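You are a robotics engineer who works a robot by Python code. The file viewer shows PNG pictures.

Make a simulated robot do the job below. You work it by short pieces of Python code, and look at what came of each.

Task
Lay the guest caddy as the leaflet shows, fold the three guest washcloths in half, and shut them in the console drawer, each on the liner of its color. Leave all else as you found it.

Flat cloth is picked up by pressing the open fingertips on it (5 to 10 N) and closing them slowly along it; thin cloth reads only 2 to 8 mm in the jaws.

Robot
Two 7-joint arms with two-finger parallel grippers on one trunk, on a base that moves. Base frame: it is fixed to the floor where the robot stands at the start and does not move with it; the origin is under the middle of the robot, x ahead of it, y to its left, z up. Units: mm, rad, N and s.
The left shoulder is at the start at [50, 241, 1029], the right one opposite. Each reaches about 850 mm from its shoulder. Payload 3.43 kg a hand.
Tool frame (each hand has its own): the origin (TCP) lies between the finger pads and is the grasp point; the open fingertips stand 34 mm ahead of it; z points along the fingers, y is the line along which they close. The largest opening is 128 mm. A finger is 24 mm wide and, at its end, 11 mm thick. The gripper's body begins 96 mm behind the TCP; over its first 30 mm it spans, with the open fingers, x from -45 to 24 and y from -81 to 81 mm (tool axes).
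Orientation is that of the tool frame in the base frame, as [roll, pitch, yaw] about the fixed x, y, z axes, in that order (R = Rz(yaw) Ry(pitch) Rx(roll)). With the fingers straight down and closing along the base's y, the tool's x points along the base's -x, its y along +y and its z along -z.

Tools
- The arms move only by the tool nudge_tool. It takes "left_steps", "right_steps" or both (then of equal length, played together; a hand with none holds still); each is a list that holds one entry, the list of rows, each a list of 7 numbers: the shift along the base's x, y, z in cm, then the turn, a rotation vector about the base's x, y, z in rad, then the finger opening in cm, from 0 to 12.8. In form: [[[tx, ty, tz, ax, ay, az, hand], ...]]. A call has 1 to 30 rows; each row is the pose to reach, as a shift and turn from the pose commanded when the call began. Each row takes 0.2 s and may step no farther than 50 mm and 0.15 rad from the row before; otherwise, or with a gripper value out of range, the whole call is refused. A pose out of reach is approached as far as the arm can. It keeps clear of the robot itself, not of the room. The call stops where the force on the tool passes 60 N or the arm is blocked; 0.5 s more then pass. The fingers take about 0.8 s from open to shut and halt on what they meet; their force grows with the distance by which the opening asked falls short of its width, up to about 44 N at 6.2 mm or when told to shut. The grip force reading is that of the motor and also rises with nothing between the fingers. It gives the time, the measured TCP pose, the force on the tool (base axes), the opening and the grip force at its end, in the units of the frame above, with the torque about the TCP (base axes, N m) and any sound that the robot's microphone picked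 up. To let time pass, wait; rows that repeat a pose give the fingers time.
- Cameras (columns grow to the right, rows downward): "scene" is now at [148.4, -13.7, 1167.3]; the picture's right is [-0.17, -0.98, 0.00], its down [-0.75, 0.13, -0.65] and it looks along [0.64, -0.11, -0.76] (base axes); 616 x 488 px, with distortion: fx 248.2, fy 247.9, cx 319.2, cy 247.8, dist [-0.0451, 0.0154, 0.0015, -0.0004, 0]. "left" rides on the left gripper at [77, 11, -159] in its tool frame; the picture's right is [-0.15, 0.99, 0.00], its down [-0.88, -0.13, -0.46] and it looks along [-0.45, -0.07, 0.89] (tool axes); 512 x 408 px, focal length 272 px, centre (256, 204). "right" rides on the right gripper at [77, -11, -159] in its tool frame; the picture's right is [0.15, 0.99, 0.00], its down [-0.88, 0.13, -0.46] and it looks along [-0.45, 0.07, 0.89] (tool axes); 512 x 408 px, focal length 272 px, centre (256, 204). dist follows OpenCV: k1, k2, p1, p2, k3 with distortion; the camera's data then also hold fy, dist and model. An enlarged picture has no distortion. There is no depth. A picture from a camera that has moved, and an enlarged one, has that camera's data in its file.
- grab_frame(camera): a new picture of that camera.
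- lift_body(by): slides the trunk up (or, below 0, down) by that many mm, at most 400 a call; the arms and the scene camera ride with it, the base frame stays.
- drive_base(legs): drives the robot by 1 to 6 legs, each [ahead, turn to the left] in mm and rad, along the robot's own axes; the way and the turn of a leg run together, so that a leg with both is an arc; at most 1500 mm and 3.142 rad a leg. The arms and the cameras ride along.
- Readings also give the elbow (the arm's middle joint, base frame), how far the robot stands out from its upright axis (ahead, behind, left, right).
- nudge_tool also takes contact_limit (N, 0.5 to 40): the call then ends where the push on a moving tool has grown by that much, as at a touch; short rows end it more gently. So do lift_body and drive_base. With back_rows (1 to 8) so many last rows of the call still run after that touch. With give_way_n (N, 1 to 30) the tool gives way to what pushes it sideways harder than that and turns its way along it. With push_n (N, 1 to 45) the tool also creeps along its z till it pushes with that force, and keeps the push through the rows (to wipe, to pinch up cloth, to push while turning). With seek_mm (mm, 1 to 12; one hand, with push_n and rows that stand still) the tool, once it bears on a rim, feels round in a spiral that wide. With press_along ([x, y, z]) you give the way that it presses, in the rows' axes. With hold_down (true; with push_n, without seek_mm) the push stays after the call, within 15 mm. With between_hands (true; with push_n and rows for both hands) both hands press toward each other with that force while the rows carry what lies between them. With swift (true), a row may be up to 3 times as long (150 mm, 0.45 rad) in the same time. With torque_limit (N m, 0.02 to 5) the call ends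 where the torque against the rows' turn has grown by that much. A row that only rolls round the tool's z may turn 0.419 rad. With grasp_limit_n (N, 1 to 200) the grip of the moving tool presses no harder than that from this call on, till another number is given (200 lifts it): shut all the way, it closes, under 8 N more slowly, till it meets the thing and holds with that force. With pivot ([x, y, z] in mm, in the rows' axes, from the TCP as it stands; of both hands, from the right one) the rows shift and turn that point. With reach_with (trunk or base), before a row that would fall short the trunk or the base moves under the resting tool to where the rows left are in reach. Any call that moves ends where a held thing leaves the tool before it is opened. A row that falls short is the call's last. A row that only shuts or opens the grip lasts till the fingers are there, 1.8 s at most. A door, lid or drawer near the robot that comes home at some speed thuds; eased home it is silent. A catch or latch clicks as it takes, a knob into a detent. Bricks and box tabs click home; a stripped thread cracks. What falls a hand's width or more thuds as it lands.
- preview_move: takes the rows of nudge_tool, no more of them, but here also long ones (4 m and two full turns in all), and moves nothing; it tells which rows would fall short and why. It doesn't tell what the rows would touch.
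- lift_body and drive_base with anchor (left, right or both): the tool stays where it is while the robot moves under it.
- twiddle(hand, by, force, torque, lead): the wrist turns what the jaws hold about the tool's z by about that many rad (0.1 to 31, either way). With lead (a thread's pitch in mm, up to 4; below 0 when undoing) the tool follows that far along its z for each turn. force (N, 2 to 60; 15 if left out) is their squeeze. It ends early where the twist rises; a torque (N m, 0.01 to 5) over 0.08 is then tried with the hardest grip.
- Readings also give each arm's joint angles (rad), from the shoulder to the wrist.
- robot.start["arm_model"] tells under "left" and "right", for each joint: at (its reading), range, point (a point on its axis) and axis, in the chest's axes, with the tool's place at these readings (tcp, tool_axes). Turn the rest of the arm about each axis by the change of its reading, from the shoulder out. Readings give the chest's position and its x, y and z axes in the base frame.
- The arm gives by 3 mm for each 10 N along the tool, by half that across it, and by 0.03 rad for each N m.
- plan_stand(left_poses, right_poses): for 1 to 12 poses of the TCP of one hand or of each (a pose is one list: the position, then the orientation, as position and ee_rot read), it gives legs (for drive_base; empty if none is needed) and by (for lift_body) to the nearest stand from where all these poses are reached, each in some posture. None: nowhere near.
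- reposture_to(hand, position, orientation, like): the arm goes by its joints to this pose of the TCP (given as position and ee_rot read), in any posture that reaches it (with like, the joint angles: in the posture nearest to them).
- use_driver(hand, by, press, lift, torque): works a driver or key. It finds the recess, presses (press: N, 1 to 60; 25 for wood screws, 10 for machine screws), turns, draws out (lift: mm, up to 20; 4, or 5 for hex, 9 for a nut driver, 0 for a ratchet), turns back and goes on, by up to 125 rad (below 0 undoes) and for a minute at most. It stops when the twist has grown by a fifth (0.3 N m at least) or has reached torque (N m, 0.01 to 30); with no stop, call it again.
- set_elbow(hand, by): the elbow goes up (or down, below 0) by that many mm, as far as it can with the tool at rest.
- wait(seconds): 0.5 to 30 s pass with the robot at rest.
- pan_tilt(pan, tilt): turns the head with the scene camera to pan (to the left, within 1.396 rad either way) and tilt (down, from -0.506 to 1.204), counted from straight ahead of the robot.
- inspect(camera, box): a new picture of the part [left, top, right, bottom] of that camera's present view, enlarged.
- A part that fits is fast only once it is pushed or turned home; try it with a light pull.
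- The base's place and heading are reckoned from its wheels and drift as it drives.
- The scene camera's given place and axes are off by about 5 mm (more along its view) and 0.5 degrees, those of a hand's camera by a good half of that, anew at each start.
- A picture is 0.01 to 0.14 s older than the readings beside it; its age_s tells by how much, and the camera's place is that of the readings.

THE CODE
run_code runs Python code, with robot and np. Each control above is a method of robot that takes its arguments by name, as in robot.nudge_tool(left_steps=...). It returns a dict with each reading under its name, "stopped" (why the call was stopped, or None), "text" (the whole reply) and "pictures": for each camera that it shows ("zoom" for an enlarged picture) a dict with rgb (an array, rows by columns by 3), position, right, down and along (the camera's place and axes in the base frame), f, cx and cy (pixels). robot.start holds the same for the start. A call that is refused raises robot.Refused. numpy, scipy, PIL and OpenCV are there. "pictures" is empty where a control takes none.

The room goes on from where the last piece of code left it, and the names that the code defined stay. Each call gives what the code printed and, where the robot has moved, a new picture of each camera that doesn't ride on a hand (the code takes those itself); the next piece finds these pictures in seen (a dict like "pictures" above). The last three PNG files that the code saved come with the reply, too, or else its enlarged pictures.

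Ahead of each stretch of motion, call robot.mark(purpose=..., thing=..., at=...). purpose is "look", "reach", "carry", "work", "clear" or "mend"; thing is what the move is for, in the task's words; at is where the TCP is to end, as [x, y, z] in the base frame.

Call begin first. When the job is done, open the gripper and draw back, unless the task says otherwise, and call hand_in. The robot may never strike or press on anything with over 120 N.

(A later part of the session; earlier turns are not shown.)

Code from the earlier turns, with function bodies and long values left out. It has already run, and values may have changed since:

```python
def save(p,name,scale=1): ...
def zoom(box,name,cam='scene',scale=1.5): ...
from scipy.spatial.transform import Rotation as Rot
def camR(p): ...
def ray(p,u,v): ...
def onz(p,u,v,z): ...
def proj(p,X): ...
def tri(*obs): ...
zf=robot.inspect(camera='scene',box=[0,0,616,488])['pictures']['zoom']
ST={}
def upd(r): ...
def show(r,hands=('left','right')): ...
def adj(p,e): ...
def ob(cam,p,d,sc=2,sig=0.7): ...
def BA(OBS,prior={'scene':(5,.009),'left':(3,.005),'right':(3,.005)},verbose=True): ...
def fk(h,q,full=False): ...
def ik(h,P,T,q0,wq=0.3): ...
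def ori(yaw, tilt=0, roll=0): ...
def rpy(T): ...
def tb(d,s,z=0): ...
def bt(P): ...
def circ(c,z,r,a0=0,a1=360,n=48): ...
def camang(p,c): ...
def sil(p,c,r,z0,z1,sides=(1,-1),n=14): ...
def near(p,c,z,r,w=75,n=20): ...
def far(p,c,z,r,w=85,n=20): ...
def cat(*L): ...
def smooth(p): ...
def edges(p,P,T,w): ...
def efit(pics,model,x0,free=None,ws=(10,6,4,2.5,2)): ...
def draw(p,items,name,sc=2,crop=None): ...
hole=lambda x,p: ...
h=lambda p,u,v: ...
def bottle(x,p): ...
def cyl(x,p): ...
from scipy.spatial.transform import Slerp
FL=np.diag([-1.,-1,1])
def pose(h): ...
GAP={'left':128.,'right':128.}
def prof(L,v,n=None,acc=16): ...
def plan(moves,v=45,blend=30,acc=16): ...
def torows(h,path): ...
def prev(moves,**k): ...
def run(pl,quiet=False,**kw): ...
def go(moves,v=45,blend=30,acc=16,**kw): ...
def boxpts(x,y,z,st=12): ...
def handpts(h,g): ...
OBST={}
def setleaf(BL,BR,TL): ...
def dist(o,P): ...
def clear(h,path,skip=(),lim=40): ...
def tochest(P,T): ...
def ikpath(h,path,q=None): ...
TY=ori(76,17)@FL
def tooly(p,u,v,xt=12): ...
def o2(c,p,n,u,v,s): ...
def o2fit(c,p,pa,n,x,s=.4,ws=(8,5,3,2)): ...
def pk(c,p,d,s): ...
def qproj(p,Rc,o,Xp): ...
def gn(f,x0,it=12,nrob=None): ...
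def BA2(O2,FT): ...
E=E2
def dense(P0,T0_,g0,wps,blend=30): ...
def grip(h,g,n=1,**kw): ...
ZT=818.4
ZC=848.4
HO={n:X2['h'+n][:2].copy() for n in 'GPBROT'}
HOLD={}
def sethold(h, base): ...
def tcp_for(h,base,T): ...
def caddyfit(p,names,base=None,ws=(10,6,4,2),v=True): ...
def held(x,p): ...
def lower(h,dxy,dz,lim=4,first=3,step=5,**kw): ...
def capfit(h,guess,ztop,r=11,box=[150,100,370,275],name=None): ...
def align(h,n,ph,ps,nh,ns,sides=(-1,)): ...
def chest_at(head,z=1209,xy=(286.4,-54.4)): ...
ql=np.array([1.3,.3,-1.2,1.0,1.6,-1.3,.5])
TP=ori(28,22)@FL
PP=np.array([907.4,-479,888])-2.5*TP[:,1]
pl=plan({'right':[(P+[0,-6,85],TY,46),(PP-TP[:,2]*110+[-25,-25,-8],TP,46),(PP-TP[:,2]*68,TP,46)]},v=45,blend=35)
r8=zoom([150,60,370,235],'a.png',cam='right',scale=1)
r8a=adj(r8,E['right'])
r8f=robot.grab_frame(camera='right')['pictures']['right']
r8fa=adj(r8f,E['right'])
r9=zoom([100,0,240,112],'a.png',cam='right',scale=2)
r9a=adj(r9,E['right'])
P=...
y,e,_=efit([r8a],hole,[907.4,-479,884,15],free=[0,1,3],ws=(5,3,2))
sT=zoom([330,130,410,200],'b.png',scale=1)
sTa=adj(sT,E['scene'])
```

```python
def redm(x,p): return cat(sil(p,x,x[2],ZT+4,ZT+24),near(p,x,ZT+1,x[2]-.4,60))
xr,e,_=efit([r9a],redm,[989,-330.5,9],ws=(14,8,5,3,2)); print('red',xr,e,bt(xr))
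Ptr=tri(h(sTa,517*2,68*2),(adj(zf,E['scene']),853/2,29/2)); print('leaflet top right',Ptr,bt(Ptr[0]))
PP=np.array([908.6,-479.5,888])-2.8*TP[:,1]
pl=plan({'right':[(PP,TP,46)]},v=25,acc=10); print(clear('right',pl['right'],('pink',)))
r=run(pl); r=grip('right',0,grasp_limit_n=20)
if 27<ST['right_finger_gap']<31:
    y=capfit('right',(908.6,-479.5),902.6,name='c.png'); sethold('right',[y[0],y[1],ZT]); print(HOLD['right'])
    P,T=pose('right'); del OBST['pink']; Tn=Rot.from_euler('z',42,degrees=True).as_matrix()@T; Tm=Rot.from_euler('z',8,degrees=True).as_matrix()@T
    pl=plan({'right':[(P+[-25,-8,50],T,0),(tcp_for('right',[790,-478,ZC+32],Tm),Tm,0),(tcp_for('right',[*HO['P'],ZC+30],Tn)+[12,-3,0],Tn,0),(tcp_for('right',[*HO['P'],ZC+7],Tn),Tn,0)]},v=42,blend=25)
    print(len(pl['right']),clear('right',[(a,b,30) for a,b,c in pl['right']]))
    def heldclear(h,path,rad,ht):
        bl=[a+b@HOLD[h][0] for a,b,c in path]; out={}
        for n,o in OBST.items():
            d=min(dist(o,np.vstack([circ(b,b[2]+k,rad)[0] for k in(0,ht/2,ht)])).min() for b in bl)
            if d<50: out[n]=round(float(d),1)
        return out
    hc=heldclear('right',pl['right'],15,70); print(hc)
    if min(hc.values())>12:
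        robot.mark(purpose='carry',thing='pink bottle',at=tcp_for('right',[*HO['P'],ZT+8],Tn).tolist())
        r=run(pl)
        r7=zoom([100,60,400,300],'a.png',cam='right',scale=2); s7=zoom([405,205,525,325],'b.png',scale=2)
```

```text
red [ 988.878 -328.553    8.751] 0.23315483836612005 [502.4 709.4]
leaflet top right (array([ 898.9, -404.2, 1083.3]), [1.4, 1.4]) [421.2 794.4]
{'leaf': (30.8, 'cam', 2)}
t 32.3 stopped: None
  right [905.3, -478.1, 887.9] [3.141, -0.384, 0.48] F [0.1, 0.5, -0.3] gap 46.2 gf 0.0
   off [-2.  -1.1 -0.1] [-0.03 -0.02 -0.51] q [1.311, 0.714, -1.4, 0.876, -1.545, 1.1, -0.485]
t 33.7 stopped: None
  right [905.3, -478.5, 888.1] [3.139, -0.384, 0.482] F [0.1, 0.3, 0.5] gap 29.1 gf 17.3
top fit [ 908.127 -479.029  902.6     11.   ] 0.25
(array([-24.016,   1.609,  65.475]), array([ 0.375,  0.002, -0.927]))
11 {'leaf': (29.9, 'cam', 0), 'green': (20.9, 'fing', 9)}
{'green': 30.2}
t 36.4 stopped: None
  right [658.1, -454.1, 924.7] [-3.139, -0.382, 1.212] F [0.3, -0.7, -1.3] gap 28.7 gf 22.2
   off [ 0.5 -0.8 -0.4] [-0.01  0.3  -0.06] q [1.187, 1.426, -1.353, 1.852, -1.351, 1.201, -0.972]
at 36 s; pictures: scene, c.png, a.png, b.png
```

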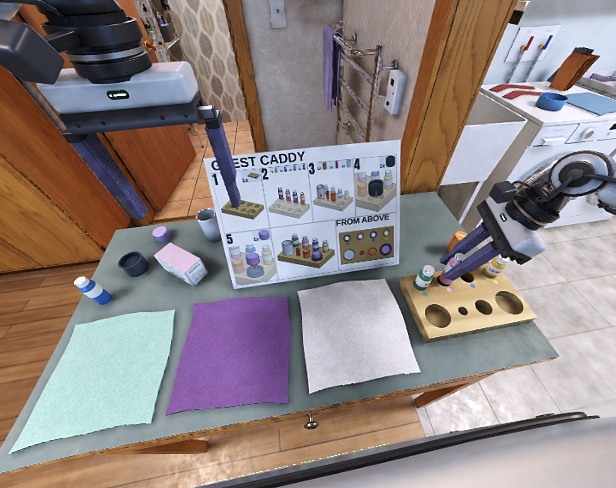

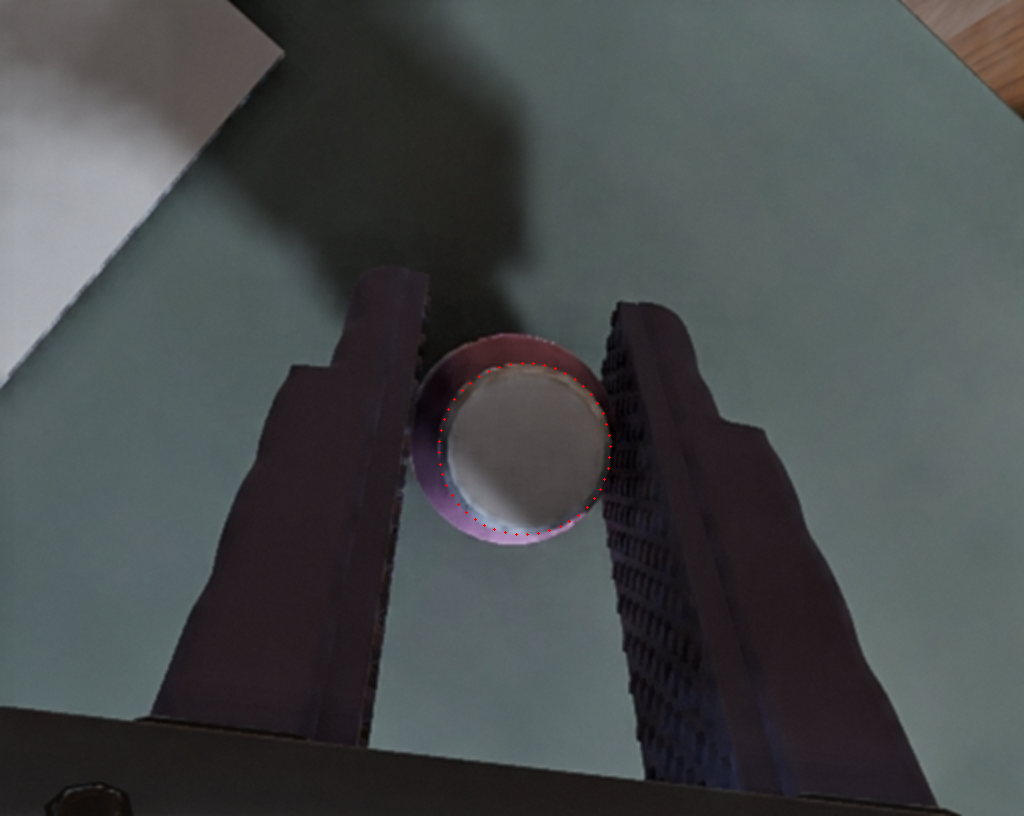

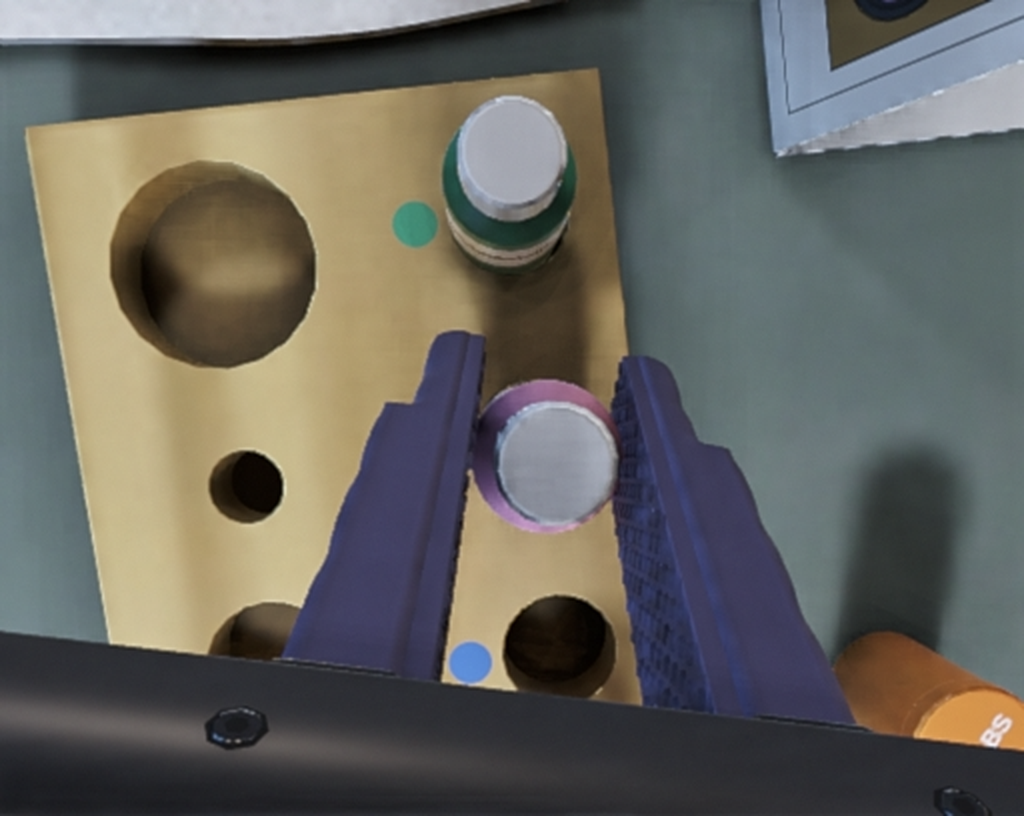

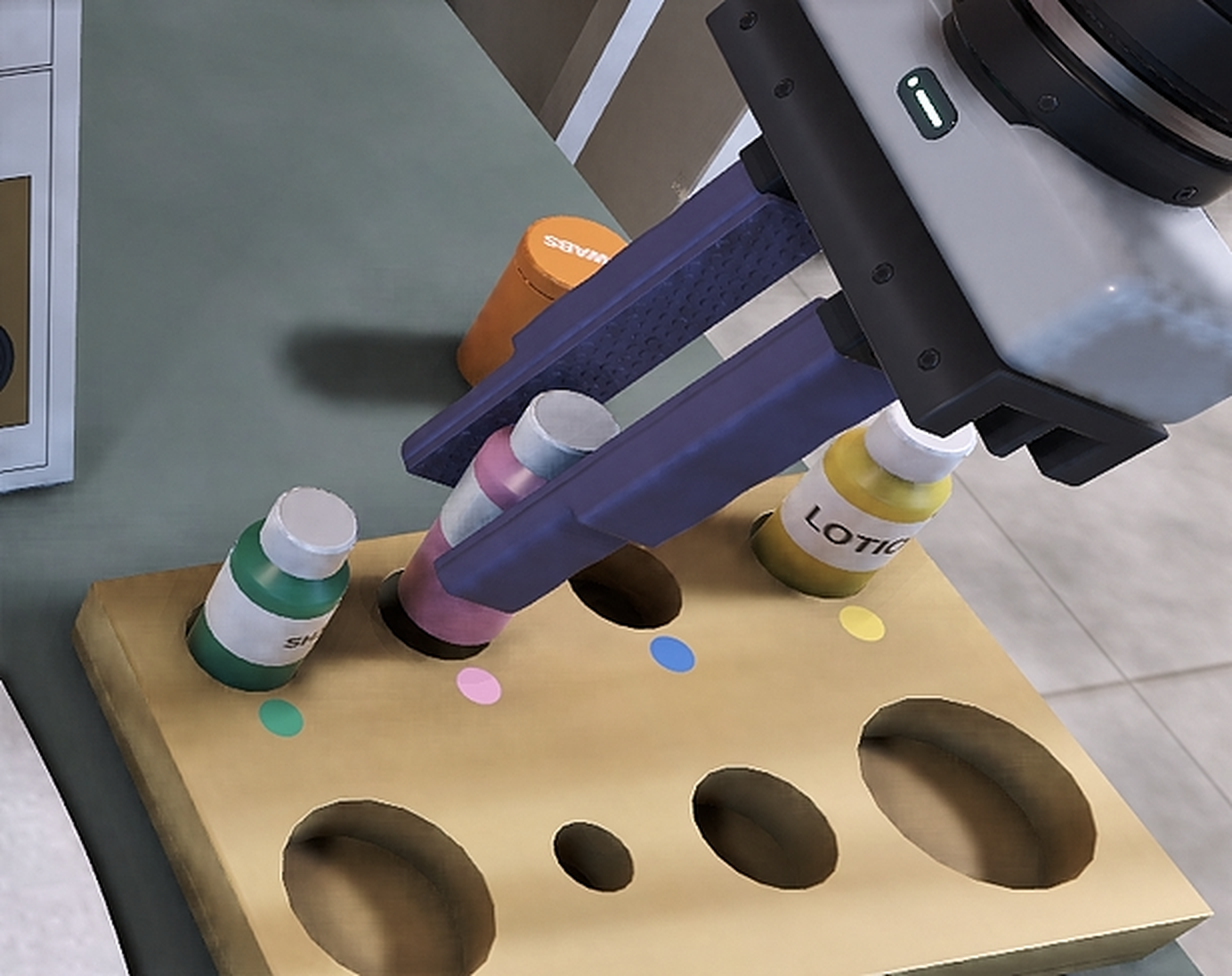

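```python
d1,d2,b=align('right','P',r7,s7,'TRB','TROD')
if np.linalg.norm(d1-d2)<1.8 and np.linalg.norm(d1)<3.5:
    r=lower('right',(d1+d2)/2,b[2]-822); P,T=pose('right'); print('bottom',P+T@HOLD['right'][0])
    s7=zoom([405,205,525,325],'b.png',scale=1)
```

```text
caddy shift [1.976 0.146] turn 0.01 scale 0.9976 res 0.05
caddy shift [-0.253 -0.172] turn 0.06 scale 1.0018 res 0.06
bottom [ 660.194 -452.617  854.988] hand [1.414 0.658] scene [1.509 0.688]
t 38.5 stopped: stopped in row 7 (right hand): the force on the tool changed by as much as was asked; the commanded pose now lies on the row's line, as far along as the tool got
  right [660.0, -451.5, 896.6] [-3.141, -0.382, 1.21] F [-0.6, 0.0, 0.3] gap 28.7 gf 21.4
  moved [  1.9   2.6 -28.1]
bottom [ 662.219 -450.068  826.891]
at 38 s; pictures: scene, b.png
```

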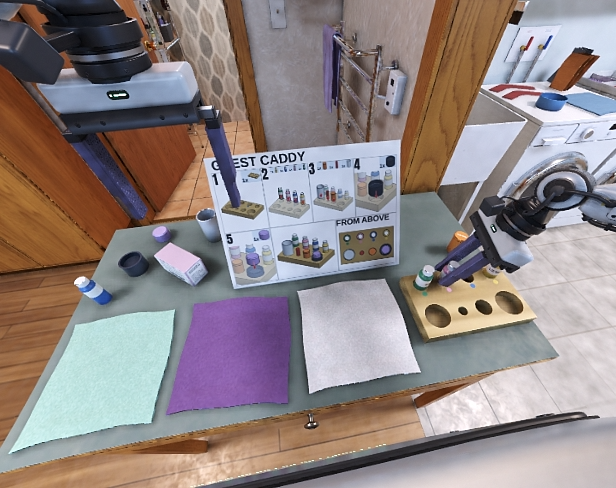

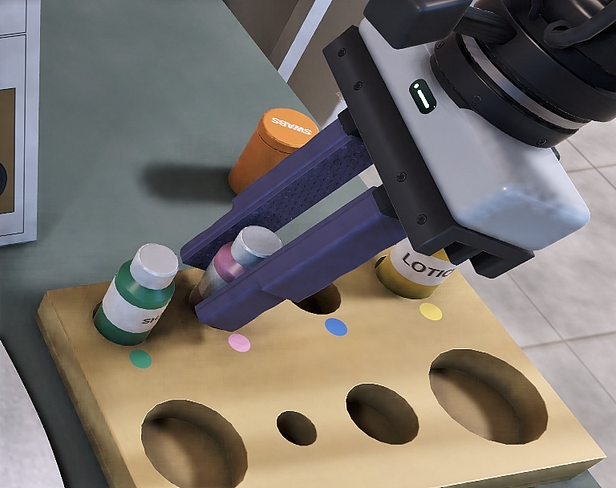

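```python
OBST['pink']=('cyl',*HO['P'],15,912)
setleaf([791.8,31.8,823.3],[748.7,-385.8,823.6],[943,14,1086])
ax=np.array([tb(1,0)-tb(0,0),tb(0,1)-tb(0,0),[0,0,1]])
OBST['strutA']=('box',tb(0,0,0),ax,np.array([313,705,818]),np.array([452,713,900]))
OBST['strutB']=('box',tb(0,0,0),ax,np.array([340,705,900]),np.array([440,713,1020]))
def armclear(h,q,C,c0,names=('leaf',)):
    P,T,pts=fk(h,q,True); W=[C@p+c0 for p in(pts[1],pts[3],pts[5])]
    up=np.linspace(W[0],W[1],12); fo=np.linspace(W[1],W[2],12)
    return round(min(min(dist(OBST[n],up).min()-65,dist(OBST[n],fo).min()-55) for n in names),1),W[1].round(0)
RED=np.array([988.9,-328.6,870])
res=[]
for head in(-6,5,15,25):
    C=Rot.from_euler('z',head,degrees=True).as_matrix(); c0=np.array([286.4,-54.4,1209]); best=[]
    for yaw in(45,55,65,75,85):
        for tilt in(25,35,45,55,65):
            T=ori(yaw,tilt)@FL; P=RED-15*T[:,2]
            q,e=ik('right',C.T@(P-c0),C.T@T,np.array([1.3,.7,-1.4,.9,-1.5,1.1,-.8]),1.)
            if e>1 or q[3]<.35: continue
            c=clear('right',[(P-T[:,2]*k,T,36) for k in(0,30,60)],lim=100); m=min(v[0] for k,v in c.items() if k in('leaf','strutA','strutB'))
            a=armclear('right',q,C,c0)
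            best.append((min(m,a[0]),yaw,tilt,c.get('leaf'),c.get('strutA'),a[0],q.round(2).tolist()))
    print('head',head)
    for b in sorted(best,key=lambda b:-b[0])[:5]: print('  ',b)
```

```text
head -6
   (0.0, 45, 45, (0.0, 'body', 0), (2.4, 'fing', 0), np.float64(1.9), [1.18, 0.43, -1.17, 0.58, -1.28, 0.9, -1.07])
   (0.0, 45, 55, (0.0, 'body', 0), (2.1, 'fing', 0), np.float64(23.4), [1.07, 0.46, -1.02, 0.62, -1.16, 0.85, -1.26])
   (0.0, 45, 65, (0.0, 'body', 0), (2.2, 'fing', 0), np.float64(40.1), [0.98, 0.43, -0.84, 0.55, -1.02, 0.86, -1.52])
   (np.float64(-24.4), 45, 35, (0.0, 'body', 0), (2.2, 'fing', 0), np.float64(-24.4), [1.29, 0.31, -1.27, 0.4, -1.36, 1.02, -0.99])
head 5
   (4.4, 55, 65, (4.4, 'cam', 0), (7.5, 'fing', 0), np.float64(59.0), [0.89, 0.67, -0.77, 0.57, -0.91, 1.05, -1.63])
   (0.0, 45, 45, (0.0, 'body', 0), (2.4, 'fing', 0), np.float64(1.9), [1.06, 0.84, -1.19, 0.99, -1.25, 0.78, -0.89])
   (0.0, 45, 55, (0.0, 'body', 0), (2.1, 'fing', 0), np.float64(23.4), [0.89, 0.85, -1.0, 0.99, -1.09, 0.71, -1.12])
   (0.0, 45, 65, (0.0, 'body', 0), (2.2, 'fing', 0), np.float64(40.1), [0.72, 0.79, -0.74, 0.94, -0.96, 0.73, -1.39])
   (0.0, 55, 45, (0.0, 'cam', 0), (7.5, 'fing', 0), np.float64(19.0), [1.09, 0.73, -1.1, 0.74, -1.17, 1.0, -1.21])
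head 15
   (11.6, 65, 65, (20.2, 'cam', 0), (11.6, 'fing', 0), np.float64(60.6), [0.88, 0.81, -0.74, 0.39, -0.82, 1.31, -1.81])
   (4.4, 55, 65, (4.4, 'cam', 0), (7.5, 'fing', 0), np.float64(62.4), [0.58, 0.98, -0.63, 0.87, -0.75, 0.94, -1.6])
   (3.9, 65, 55, (3.9, 'cam', 1), (11.6, 'fing', 0), np.float64(53.5), [0.89, 0.92, -0.88, 0.63, -0.9, 1.18, -1.6])
   (3.0, 65, 45, (3.0, 'cam', 0), (11.7, 'fing', 0), np.float64(32.2), [1.0, 0.96, -1.04, 0.75, -1.02, 1.13, -1.41])
   (np.float64(2.8), 75, 35, (10.6, 'body', 1), (14.5, 'fing', 0), np.float64(2.8), [1.19, 0.8, -1.15, 0.48, -1.19, 1.34, -1.53])
head 25
   (14.5, 75, 45, (19.5, 'cam', 1), (14.5, 'fing', 0), np.float64(34.8), [0.89, 1.14, -1.01, 0.67, -0.86, 1.28, -1.64])
   (14.4, 75, 55, (21.2, 'cam', 0), (14.4, 'fing', 0), np.float64(44.6), [0.83, 1.03, -0.83, 0.42, -0.81, 1.42, -1.82])
   (11.6, 65, 65, (20.2, 'cam', 0), (11.6, 'fing', 0), np.float64(69.2), [0.46, 1.12, -0.59, 0.69, -0.54, 1.19, -1.81])
   (np.float64(9.2), 75, 35, (10.6, 'body', 1), (14.5, 'fing', 0), np.float64(9.2), [1.02, 1.18, -1.17, 0.81, -1.01, 1.22, -1.47])
   (4.4, 55, 65, (4.4, 'cam', 0), (7.5, 'fing', 0), np.float64(63.2), [0.06, 1.15, -0.21, 1.02, -0.6, 0.89, -1.66])
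at 38 s; pictures: none, as the robot has not moved
```

```python
OBST['strutA']=('box',tb(0,0,0),ax,np.array([313,705,818]),np.array([450,713,850]))
OBST['strutB']=('box',tb(0,0,0),ax,np.array([320,705,850]),np.array([444,713,1000]))
CL={}
for yaw in(75,80,85,90):
    for tilt in(25,30,35,40,50):
        T=ori(yaw,tilt)@FL; P=RED-15*T[:,2]; c=clear('right',[(P-T[:,2]*k,T,32) for k in(0,30,60)],lim=100); CL[yaw,tilt]=(c['leaf'],min(c['strutA'][0],c['strutB'][0]))
for xy,head,zc in(((286.4,-54.4),30,1209),((286.4,-54.4),30,1130),((286.4,-54.4),38,1209),((286.4,-54.4),38,1130),((300,-75),30,1209),((300,-75),30,1130),((283,-200),20,1209),((283,-200),30,1209)):
    C=Rot.from_euler('z',head,degrees=True).as_matrix(); c0=np.array([*xy,zc]); best=[]
    for (yaw,tilt),c in CL.items():
        T=ori(yaw,tilt)@FL; P=RED-15*T[:,2]; P2=P-T[:,2]*60
        q,e=ik('right',C.T@(P-c0),C.T@T,np.array([1.2,.9,-1.3,.7,-1.1,1.3,-1.6]),1.)
        q2,e2=ik('right',C.T@(P2-c0),C.T@T,q,1.)
        if max(e,e2)>1 or min(q[3],q2[3])<.3: continue
        a=armclear('right',q,C,c0); best.append((min(c[0][0],a[0]),yaw,tilt,c,a,q.round(2).tolist(),q2[3].round(2)))
    print(xy,'head',head,zc)
    for b in sorted(best,key=lambda b:-b[0])[:3]: print('  ',b)
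for yaw,tilt in((80,40),(85,35),(90,40)):
    T=ori(yaw,tilt)@FL; P=RED-15*T[:,2]
    print(robot.plan_stand(right_poses=[list(P)+rpy(T),list(P-60*T[:,2])+rpy(T)])['text'])
```

```text
(286.4, -54.4) head 30 1209
   (np.float64(20.7), 80, 40, ((27.0, 'cam', 1), 24.6), (np.float64(20.7), array([ 677., -442., 1149.])), [0.94, 1.27, -1.22, 0.7, -0.76, 1.29, -1.7], np.float64(0.68))
   (19.7, 75, 40, ((19.7, 'cam', 0), 24.3), (np.float64(23.5), array([ 664., -458., 1160.])), [0.93, 1.34, -1.28, 0.84, -0.7, 1.16, -1.62], np.float64(0.85))
   (19.2, 75, 50, ((19.2, 'cam', 0), 24.3), (np.float64(44.3), array([ 666., -451., 1139.])), [0.77, 1.28, -1.14, 0.67, -0.5, 1.26, -1.8], np.float64(0.65))
(286.4, -54.4) head 30 1130
   (27.4, 80, 50, ((27.4, 'cam', 1), 24.8), (np.float64(45.7), array([ 667., -457., 1090.])), [1.01, 1.34, -1.19, 0.71, -0.63, 1.42, -1.7], np.float64(0.56))
   (np.float64(26.1), 80, 40, ((27.0, 'cam', 1), 24.6), (np.float64(26.1), array([ 664., -462., 1103.])), [1.14, 1.38, -1.25, 0.85, -0.85, 1.37, -1.54], np.float64(0.77))
   (np.float64(21.3), 85, 40, ((33.5, 'cam', 0), 24.4), (np.float64(21.3), array([ 679., -445., 1097.])), [1.16, 1.3, -1.23, 0.71, -0.9, 1.48, -1.64], np.float64(0.57))
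(286.4, -54.4) head 38 1209
   (27.4, 80, 50, ((27.4, 'cam', 1), 24.8), (np.float64(32.7), array([ 698., -422., 1152.])), [0.61, 1.39, -1.23, 0.57, -0.23, 1.37, -1.99], np.float64(0.43))
   (19.7, 75, 40, ((19.7, 'cam', 0), 24.3), (np.float64(21.0), array([ 680., -446., 1195.])), [0.92, 1.56, -1.54, 0.92, -0.38, 1.09, -1.77], np.float64(0.91))
   (19.2, 75, 50, ((19.2, 'cam', 0), 24.3), (np.float64(40.1), array([ 688., -437., 1177.])), [0.71, 1.49, -1.47, 0.76, -0.05, 1.21, -1.99], np.float64(0.71))
(286.4, -54.4) head 38 1130
   (27.4, 80, 50, ((27.4, 'cam', 1), 24.8), (np.float64(42.8), array([ 677., -448., 1122.])), [1.02, 1.58, -1.5, 0.8, -0.32, 1.36, -1.83], np.float64(0.64))
   (np.float64(24.2), 80, 40, ((27.0, 'cam', 1), 24.6), (np.float64(24.2), array([ 670., -455., 1130.])), [1.13, 1.62, -1.44, 0.94, -0.64, 1.3, -1.63], np.float64(0.85))
   (np.float64(20.5), 85, 40, ((33.5, 'cam', 0), 24.4), (np.float64(20.5), array([ 684., -443., 1122.])), [1.09, 1.55, -1.38, 0.82, -0.67, 1.41, -1.71], np.float64(0.68))
(300, -75) head 30 1209
   (34.1, 85, 50, ((34.1, 'cam', 0), 24.4), (np.float64(40.2), array([ 696., -448., 1127.])), [0.85, 1.18, -1.1, 0.54, -0.65, 1.44, -1.89], np.float64(0.38))
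   (27.4, 80, 50, ((27.4, 'cam', 1), 24.8), (np.float64(50.7), array([ 680., -472., 1141.])), [0.79, 1.29, -1.17, 0.74, -0.51, 1.27, -1.82], np.float64(0.68))
   (27.0, 80, 40, ((27.0, 'cam', 1), 24.6), (np.float64(29.2), array([ 677., -480., 1162.])), [0.94, 1.35, -1.29, 0.9, -0.72, 1.17, -1.64], np.float64(0.9))
(300, -75) head 30 1130
   (34.1, 85, 50, ((34.1, 'cam', 0), 24.4), (np.float64(51.6), array([ 680., -478., 1091.])), [1.02, 1.35, -1.21, 0.77, -0.64, 1.43, -1.72], np.float64(0.62))
   (np.float64(31.7), 85, 40, ((33.5, 'cam', 0), 24.4), (np.float64(31.7), array([ 677., -483., 1103.])), [1.14, 1.38, -1.26, 0.92, -0.86, 1.38, -1.56], np.float64(0.83))
   (np.float64(27.5), 90, 40, ((36.4, 'cam', 0), 23.9), (np.float64(27.5), array([ 691., -468., 1097.])), [1.16, 1.31, -1.24, 0.8, -0.9, 1.49, -1.65], np.float64(0.65))
(283, -200) head 20 1209
   (36.4, 90, 40, ((36.4, 'cam', 0), 23.9), (np.float64(37.7), array([ 696., -507., 1127.])), [1.21, 0.71, -1.27, 0.51, -1.04, 1.33, -1.61], np.float64(0.56))
   (34.1, 85, 50, ((34.1, 'cam', 0), 24.4), (np.float64(66.8), array([ 682., -528., 1109.])), [1.1, 0.77, -1.16, 0.56, -0.9, 1.28, -1.65], np.float64(0.61))
   (33.5, 85, 40, ((33.5, 'cam', 0), 24.4), (np.float64(42.2), array([ 685., -534., 1126.])), [1.17, 0.81, -1.27, 0.7, -1.04, 1.22, -1.47], np.float64(0.77))
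(283, -200) head 30 1209
   (41.0, 90, 50, ((41.0, 'cam', 1), 23.8), (np.float64(70.4), array([ 702., -537., 1119.])), [0.96, 1.05, -1.14, 0.7, -0.77, 1.29, -1.72], np.float64(0.68))
   (36.4, 90, 40, ((36.4, 'cam', 0), 23.9), (np.float64(47.6), array([ 703., -544., 1138.])), [1.06, 1.1, -1.25, 0.86, -0.93, 1.22, -1.54], np.float64(0.87))
   (34.1, 85, 50, ((34.1, 'cam', 0), 24.4), (np.float64(74.5), array([ 689., -559., 1125.])), [0.92, 1.13, -1.16, 0.86, -0.72, 1.15, -1.64], np.float64(0.88))
legs: [[0.0, -1.571], [225.0, 0.0], [0.0, 3.142]]
by: -100.0
legs: [[0.0, -1.571], [225.0, 0.0], [0.0, 3.142]]
by: -100.0
legs: [[0.0, -0.96], [915.5, 0.0], [0.0, 2.007]]
by: 0.0
at 38 s; pictures: scene
```

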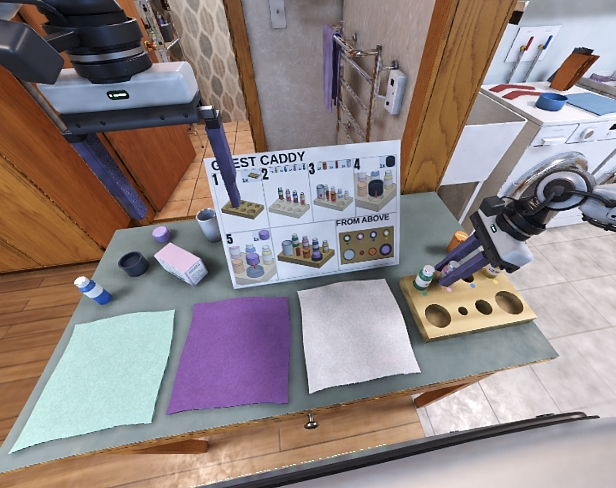

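```python
def handpts(h,g):
    s=1 if h=='left' else -1
    return dict(fing=np.vstack([boxpts((-12,12),(g/2,g/2+12),(-8,34),6),boxpts((-12,12),(-g/2-12,-g/2),(-8,34),6),boxpts((-13,13),(g/2,g/2+18),(-110,-8),8),boxpts((-13,13),(-g/2-18,-g/2),(-110,-8),8)]),
      body=boxpts((-45,26),(-64,64),(-165,-96)),cam=boxpts((50,110),(s*11-26,s*11+26),(-200,-148)),wrist=boxpts((-45,45),(-45,45),(-280,-165)))
for head,zc in((33,1209),(33,1150)):
    f=chest_at(head,zc); C=Rot.from_euler('z',head,degrees=True).as_matrix(); c0=np.array([286.4,-54.4,zc]); print(head,zc)
    for n,Pp,yaw,tilt in(('blue',(851,340,888),55,28),('blue',(851,340,888),55,35),('B',(*HO['B'],895),60,30),('B',(*HO['B'],895),30,30),('B',(*HO['B'],895),-6,30),('red',RED,80,45),('red',RED,84,42),('R',(*HO['R'],878),80,45),('R',(*HO['R'],878),50,45),('R',(*HO['R'],878),20,45),('orange',(751,-554,880),40,15),('O',(*HO['O'],888),40,15)):
        T=ori(yaw,tilt)@FL; P=np.array(Pp,float)-(15*T[:,2] if n in('red','R') else 0)
        q,e=ik('right',*f(P,T),np.array([1.2,.9,-1.3,1.2,-1.2,1.2,-1.]),1.); print('  ',n,yaw,tilt,q.round(2),round(e,1),armclear('right',q,C,c0),clear('right',[(P,T,40)],('blue','orange')))
```

```text
33 1209
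   blue 55 28 [ 1.37 -0.07 -1.6   0.65 -1.87  0.95  0.42] 0.0 (np.float64(159.1), array([ 691.,  -31., 1148.])) {'dish': (38.5, 'fing', 0)}
   blue 55 35 [ 1.27  0.04 -1.45  0.87 -2.18  0.92  0.57] 0.0 (np.float64(139.0), array([ 705.,  -61., 1120.])) {'dish': (39.1, 'fing', 0)}
   B 60 30 [ 1.34  2.56 -1.99  1.75 -0.83  0.99 -1.7 ] 0.1 (np.float64(293.9), array([ 357., -519., 1257.])) {'yellow': (13.5, 'fing', 0), 'pink': (12.5, 'fing', 0)}
   B 30 30 [ 0.99  2.56 -2.09  1.97 -0.31  0.45 -1.68] 0.0 (np.float64(300.9), array([ 382., -501., 1338.])) {'yellow': (1.2, 'fing', 0), 'pink': (3.4, 'fing', 0)}
   B -6 30 [ 0.8   2.54 -2.11  2.24 -0.74 -0.13 -0.65] 0.0 (np.float64(283.9), array([ 410., -489., 1372.])) {'yellow': (7.2, 'fing', 0), 'pink': (7.2, 'fing', 0)}
   red 80 45 [ 0.76  1.31 -1.11  0.64 -0.6   1.32 -1.81] 0.0 (np.float64(30.5), array([ 682., -437., 1146.])) {'strutA': (20.7, 'fing', 0), 'strutB': (20.1, 'fing', 0), 'leaf': (31.1, 'cam', 0)}
   red 84 42 [ 0.84  1.26 -1.1   0.57 -0.74  1.4  -1.83] 0.0 (np.float64(19.2), array([ 692., -424., 1142.])) {'strutA': (20.4, 'fing', 0), 'strutB': (20.6, 'fing', 0), 'leaf': (36.8, 'cam', 0)}
   R 80 45 [ 1.32  2.56 -2.18  1.71 -0.58  1.19 -2.28] 0.0 (np.float64(314.2), array([ 356., -518., 1260.])) {'pink': (29.0, 'fing', 0), 'yellow': (15.0, 'body', 0)}
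   R 50 45 [ 1.01  2.56 -2.4   1.91  0.14  0.81 -2.59] 0.0 (np.float64(354.2), array([ 374., -503., 1330.])) {'pink': (25.6, 'fing', 0)}
   R 20 45 [ 0.87  2.56 -2.56  2.17 -2.18 -0.65  0.08] 7.8 (np.float64(364.5), array([ 387., -492., 1359.])) {'pink': (36.0, 'fing', 0)}
   orange 40 15 [ 1.21  2.25 -1.86  1.62 -1.07  0.84 -1.02] 0.0 (np.float64(211.4), array([ 456., -535., 1267.])) {}
   O 40 15 [ 0.72  2.56 -2.1   2.14 -0.46  0.35 -1.69] 0.0 (np.float64(310.8), array([ 416., -479., 1389.])) {}
33 1150
   blue 55 28 [ 1.47 -0.03 -1.57  0.75 -1.85  1.05  0.45] 0.0 (np.float64(144.2), array([ 703.,  -38., 1119.])) {'dish': (38.5, 'fing', 0)}
   blue 55 35 [ 1.37  0.07 -1.44  0.96 -2.12  1.02  0.58] 0.0 (np.float64(124.6), array([ 717.,  -66., 1091.])) {'dish': (39.1, 'fing', 0)}
   B 60 30 [ 0.97  2.56 -1.88  1.8  -0.46  0.94 -1.89] 0.0 (np.float64(293.8), array([ 387., -500., 1284.])) {'yellow': (13.5, 'fing', 0), 'pink': (12.5, 'fing', 0)}
   B 30 30 [ 0.54  2.56 -1.98  2.03  0.4   0.58 -2.21] 0.1 (np.float64(300.9), array([ 449., -459., 1359.])) {'yellow': (1.2, 'fing', 0), 'pink': (3.4, 'fing', 0)}
   B -6 30 [ 0.25  2.56 -1.94  2.3  -1.58 -0.45  0.43] 0.0 (np.float64(283.9), array([ 504., -424., 1388.])) {'yellow': (7.2, 'fing', 0), 'pink': (7.2, 'fing', 0)}
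   red 80 45 [ 0.96  1.44 -1.24  0.8  -0.62  1.34 -1.7 ] 0.0 (np.float64(35.8), array([ 670., -456., 1120.])) {'strutA': (20.7, 'fing', 0), 'strutB': (20.1, 'fing', 0), 'leaf': (31.1, 'cam', 0)}
   red 84 42 [ 1.    1.38 -1.19  0.73 -0.76  1.42 -1.71] 0.0 (np.float64(25.9), array([ 681., -445., 1115.])) {'strutA': (20.4, 'fing', 0), 'strutB': (20.6, 'fing', 0), 'leaf': (36.8, 'cam', 0)}
   R 80 45 [ 1.02  2.56 -2.07  1.78 -0.33  1.2  -2.4 ] 0.0 (np.float64(314.2), array([ 379., -503., 1272.])) {'pink': (29.0, 'fing', 0), 'yellow': (15.0, 'body', 0)}
   R 50 45 [ 0.7   2.56 -2.31  1.99  0.37  0.94 -2.73] 0.0 (np.float64(354.2), array([ 415., -477., 1332.])) {'pink': (25.6, 'fing', 0)}
   R 20 45 [ 0.51  2.49 -2.5   2.25 -2.05 -0.94  0.02] 0.0 (np.float64(361.4), array([ 458., -467., 1350.])) {'pink': (36.0, 'fing', 0)}
   orange 40 15 [ 1.22  2.33 -1.69  1.66 -1.12  1.02 -0.95] 0.0 (np.float64(211.4), array([ 431., -532., 1216.])) {}
   O 40 15 [ 0.2   2.56 -2.    2.18  0.55  0.53 -2.55] 0.1 (np.float64(310.8), array([ 512., -418., 1391.])) {}
at 38 s; pictures: none, as the robot has not moved
```

```python
P,T=pose('right')
robot.mark(purpose='clear',thing='pink bottle',at=(P+[0,0,70]).tolist())
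grip('right',42)
TB=ori(0,20); PB=np.array([850.9,340.1,888])
TRa=ori(76,35)@FL
pl=plan({'right':[(P+[0,-8,88],T,42),([780,-490,995],TRa,34)],'left':[([800,290,1030],Slerp([0,1],Rot.from_matrix([pose('left')[1],TB]))(.8).as_matrix(),46),(PB-TB[:,2]*72,TB,46)]},v=45,blend=50)
print(len(pl['right']),clear('right',pl['right']),clear('left',pl['left']))
print(robot.preview_move(**{k+'_steps':[torows(k,p)] for k,p in pl.items()})['text'])
robot.mark(purpose='reach',thing='blue bottle',at=PB.tolist())
r=run(pl)
l5=zoom([150,80,370,255],'a.png',cam='left',scale=2); l5a=adj(l5,E['left'])
s8=zoom([55,215,165,320],'b.png',scale=2); s8a=adj(s8,E['scene'])
```

```text
t 39.0 stopped: None
  right [660.1, -451.6, 896.5] [-3.14, -0.382, 1.22] F [0.1, 0.8, 0.6] gap 41.6 gf 0.0
11 {'green': (20.5, 'fing', 0), 'pink': (4.7, 'fing', 2)} {'blue': (20.3, 'fing', 10)}
every row is in reach
t 41.7 stopped: None
  right [778.7, -490.4, 993.8] [-3.137, -0.618, 1.321] F [0.3, -0.7, -0.3] gap 33.6 gf 0.1
  left [826.4, 340.1, 955.3] [3.138, 0.344, 3.139] F [0.0, 0.6, 0.6] gap 46.0 gf 0.1
   off [-1.3 -0.4 -1.2] [ 0.45  0.11 -0.16] q [1.307, 1.044, -1.197, 1.089, -1.145, 1.539, -1.403]
   off [ 0.1  0.  -0.4] [ 0.19  0.29 -0.08] q [1.438, 1.363, -1.515, 1.765, 1.351, -1.204, 0.545]
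at 42 s; pictures: scene, a.png, b.png
```

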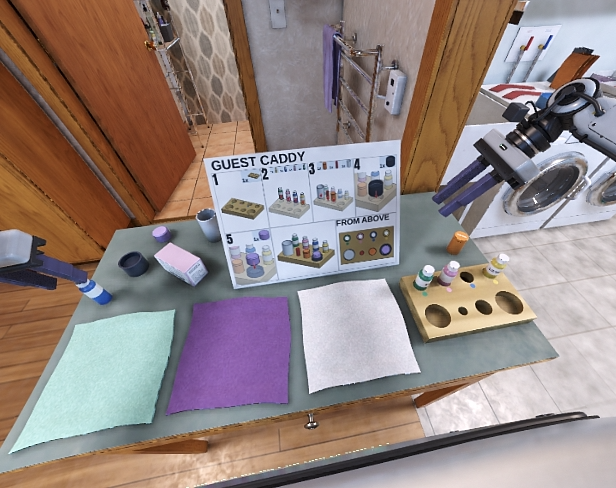

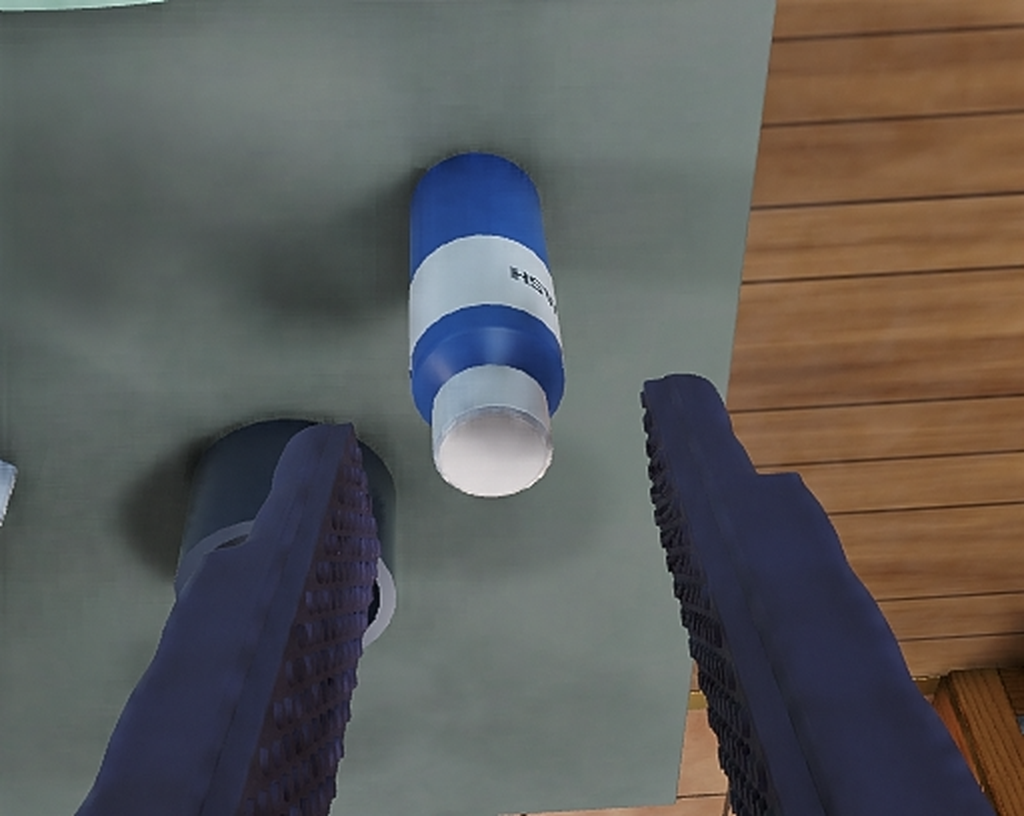

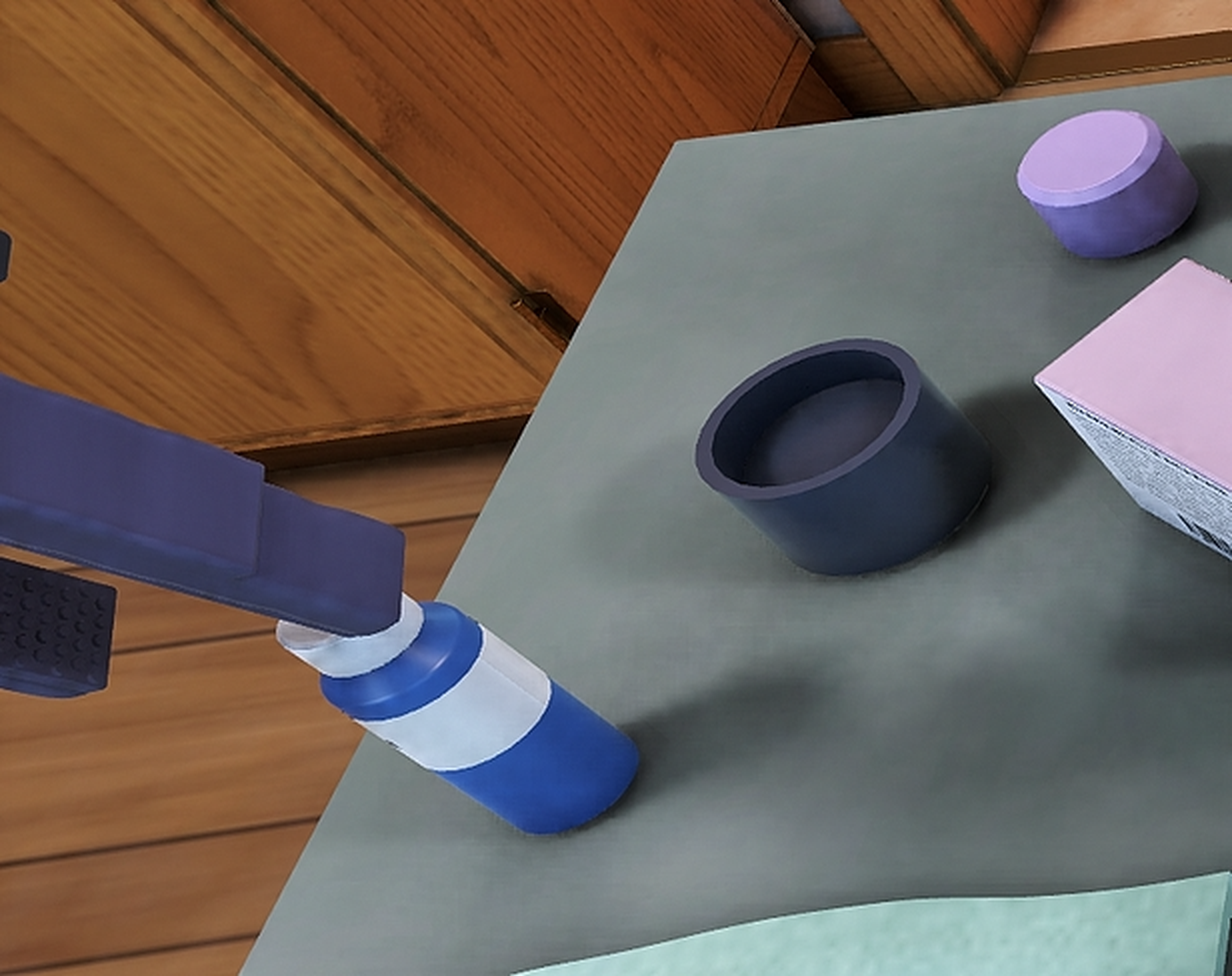

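```python
def bot2(x,p): # x,y,z bottom,label lo,label hi
    return cat(sil(p,x,15,x[2]+5,x[2]+62),near(p,x,x[2]+2,14.7,50,10),far(p,x,x[2]+84.4,10.8,70),sil(p,x,11,x[2]+73,x[2]+83,n=5),near(p,x,x[2]+x[3],15.1,65),near(p,x,x[2]+x[4],15.1,65))
x,e,_=efit([l5a],bot2,[850.9,340.1,ZT,36,60],free=[0,1,3,4],ws=(16,10,6,4,2)); print('left',x,e); xb=x
x2,e,_=efit([s8a],bot2,x,free=[0,1],ws=(10,6,4,2)); print('scene',x2,e)
P,T=pose('left'); print(tooly(l5a,352,424,11.5),tooly(l5a,645,381,11.5))
draw(l5a,[bot2(x,l5a)],'a.png')
```

```text
left [853.633 338.253 818.4    33.434  58.138] 0.2462134966504529
scene [850.819 339.739 818.4    33.434  58.138] 0.4908933761070727
[ 11.5   -21.851  29.84 ] [11.5   25.359 30.621]
at 42 s; pictures: a.png
```

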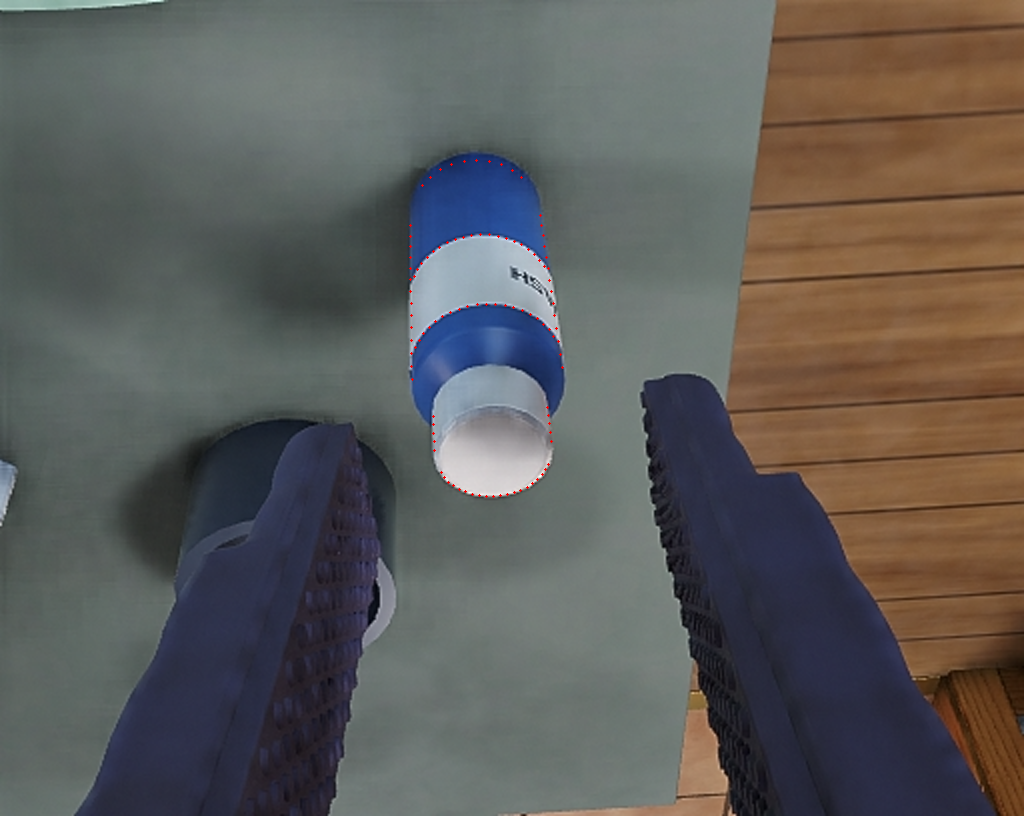

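```python
PB=np.array([852.3,337.5,888])
r=go({'left':[(PB,TB,46)]},v=25,acc=10); r=grip('left',0,grasp_limit_n=20)
l6=zoom([150,60,370,275],'a.png',cam='left',scale=2); l6a=adj(l6,E['left'])
def bot3(x,p): # x,y,z bottom,label lo,label hi,height
    return cat(near(p,x,x[2]+x[6],14.7,45,10),far(p,x,x[2]+x[5],10.8,70),sil(p,x,11,x[2]+73,x[2]+83,n=5),near(p,x,x[2]+x[3],15.1,55),near(p,x,x[2]+x[4],15.1,55))
x,e,_=efit([l6a],bot3,[852.3,338.5,ZT,34,59,85,1.],free=[0,1,3,4,5],ws=(12,8,5,3,2)); print('left',x,e); xb=x
draw(l6a,[bot3(x,l6a)],'a.png')
s8=zoom([55,215,165,320],'b.png',scale=2); s8a=adj(s8,E['scene'])
x2,e,_=efit([s8a],lambda x,p:cat(near(p,x,x[2]+1.,14.7,55,14),sil(p,x,15,x[2]+4,x[2]+18,n=6)),x,free=[0,1],ws=(10,6,4,2)); print('scene',x2,e)
```

```text
t 42.9 stopped: None
  left [852.4, 337.8, 888.2] [3.14, 0.35, 3.141] F [1.2, 0.3, -0.7] gap 46.0 gf 0.0
   off [0.1 0.3 0.2] [ 0.09 -0.05 -0.  ] q [1.389, 1.253, -1.649, 1.614, 1.312, -1.016, 0.552]
t 44.4 stopped: None
  left [852.3, 337.7, 888.4] [3.14, 0.351, 3.141] F [-0.2, -0.3, 0.2] gap 29.1 gf 16.3
left [854.449 338.137 818.4    35.541  60.073  85.924   1.   ] 0.21922883265666565
scene [849.677 338.653 818.4    35.541  60.073  85.924   1.   ] 0.18898190775951879
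at 44 s; pictures: scene, a.png, b.png
```

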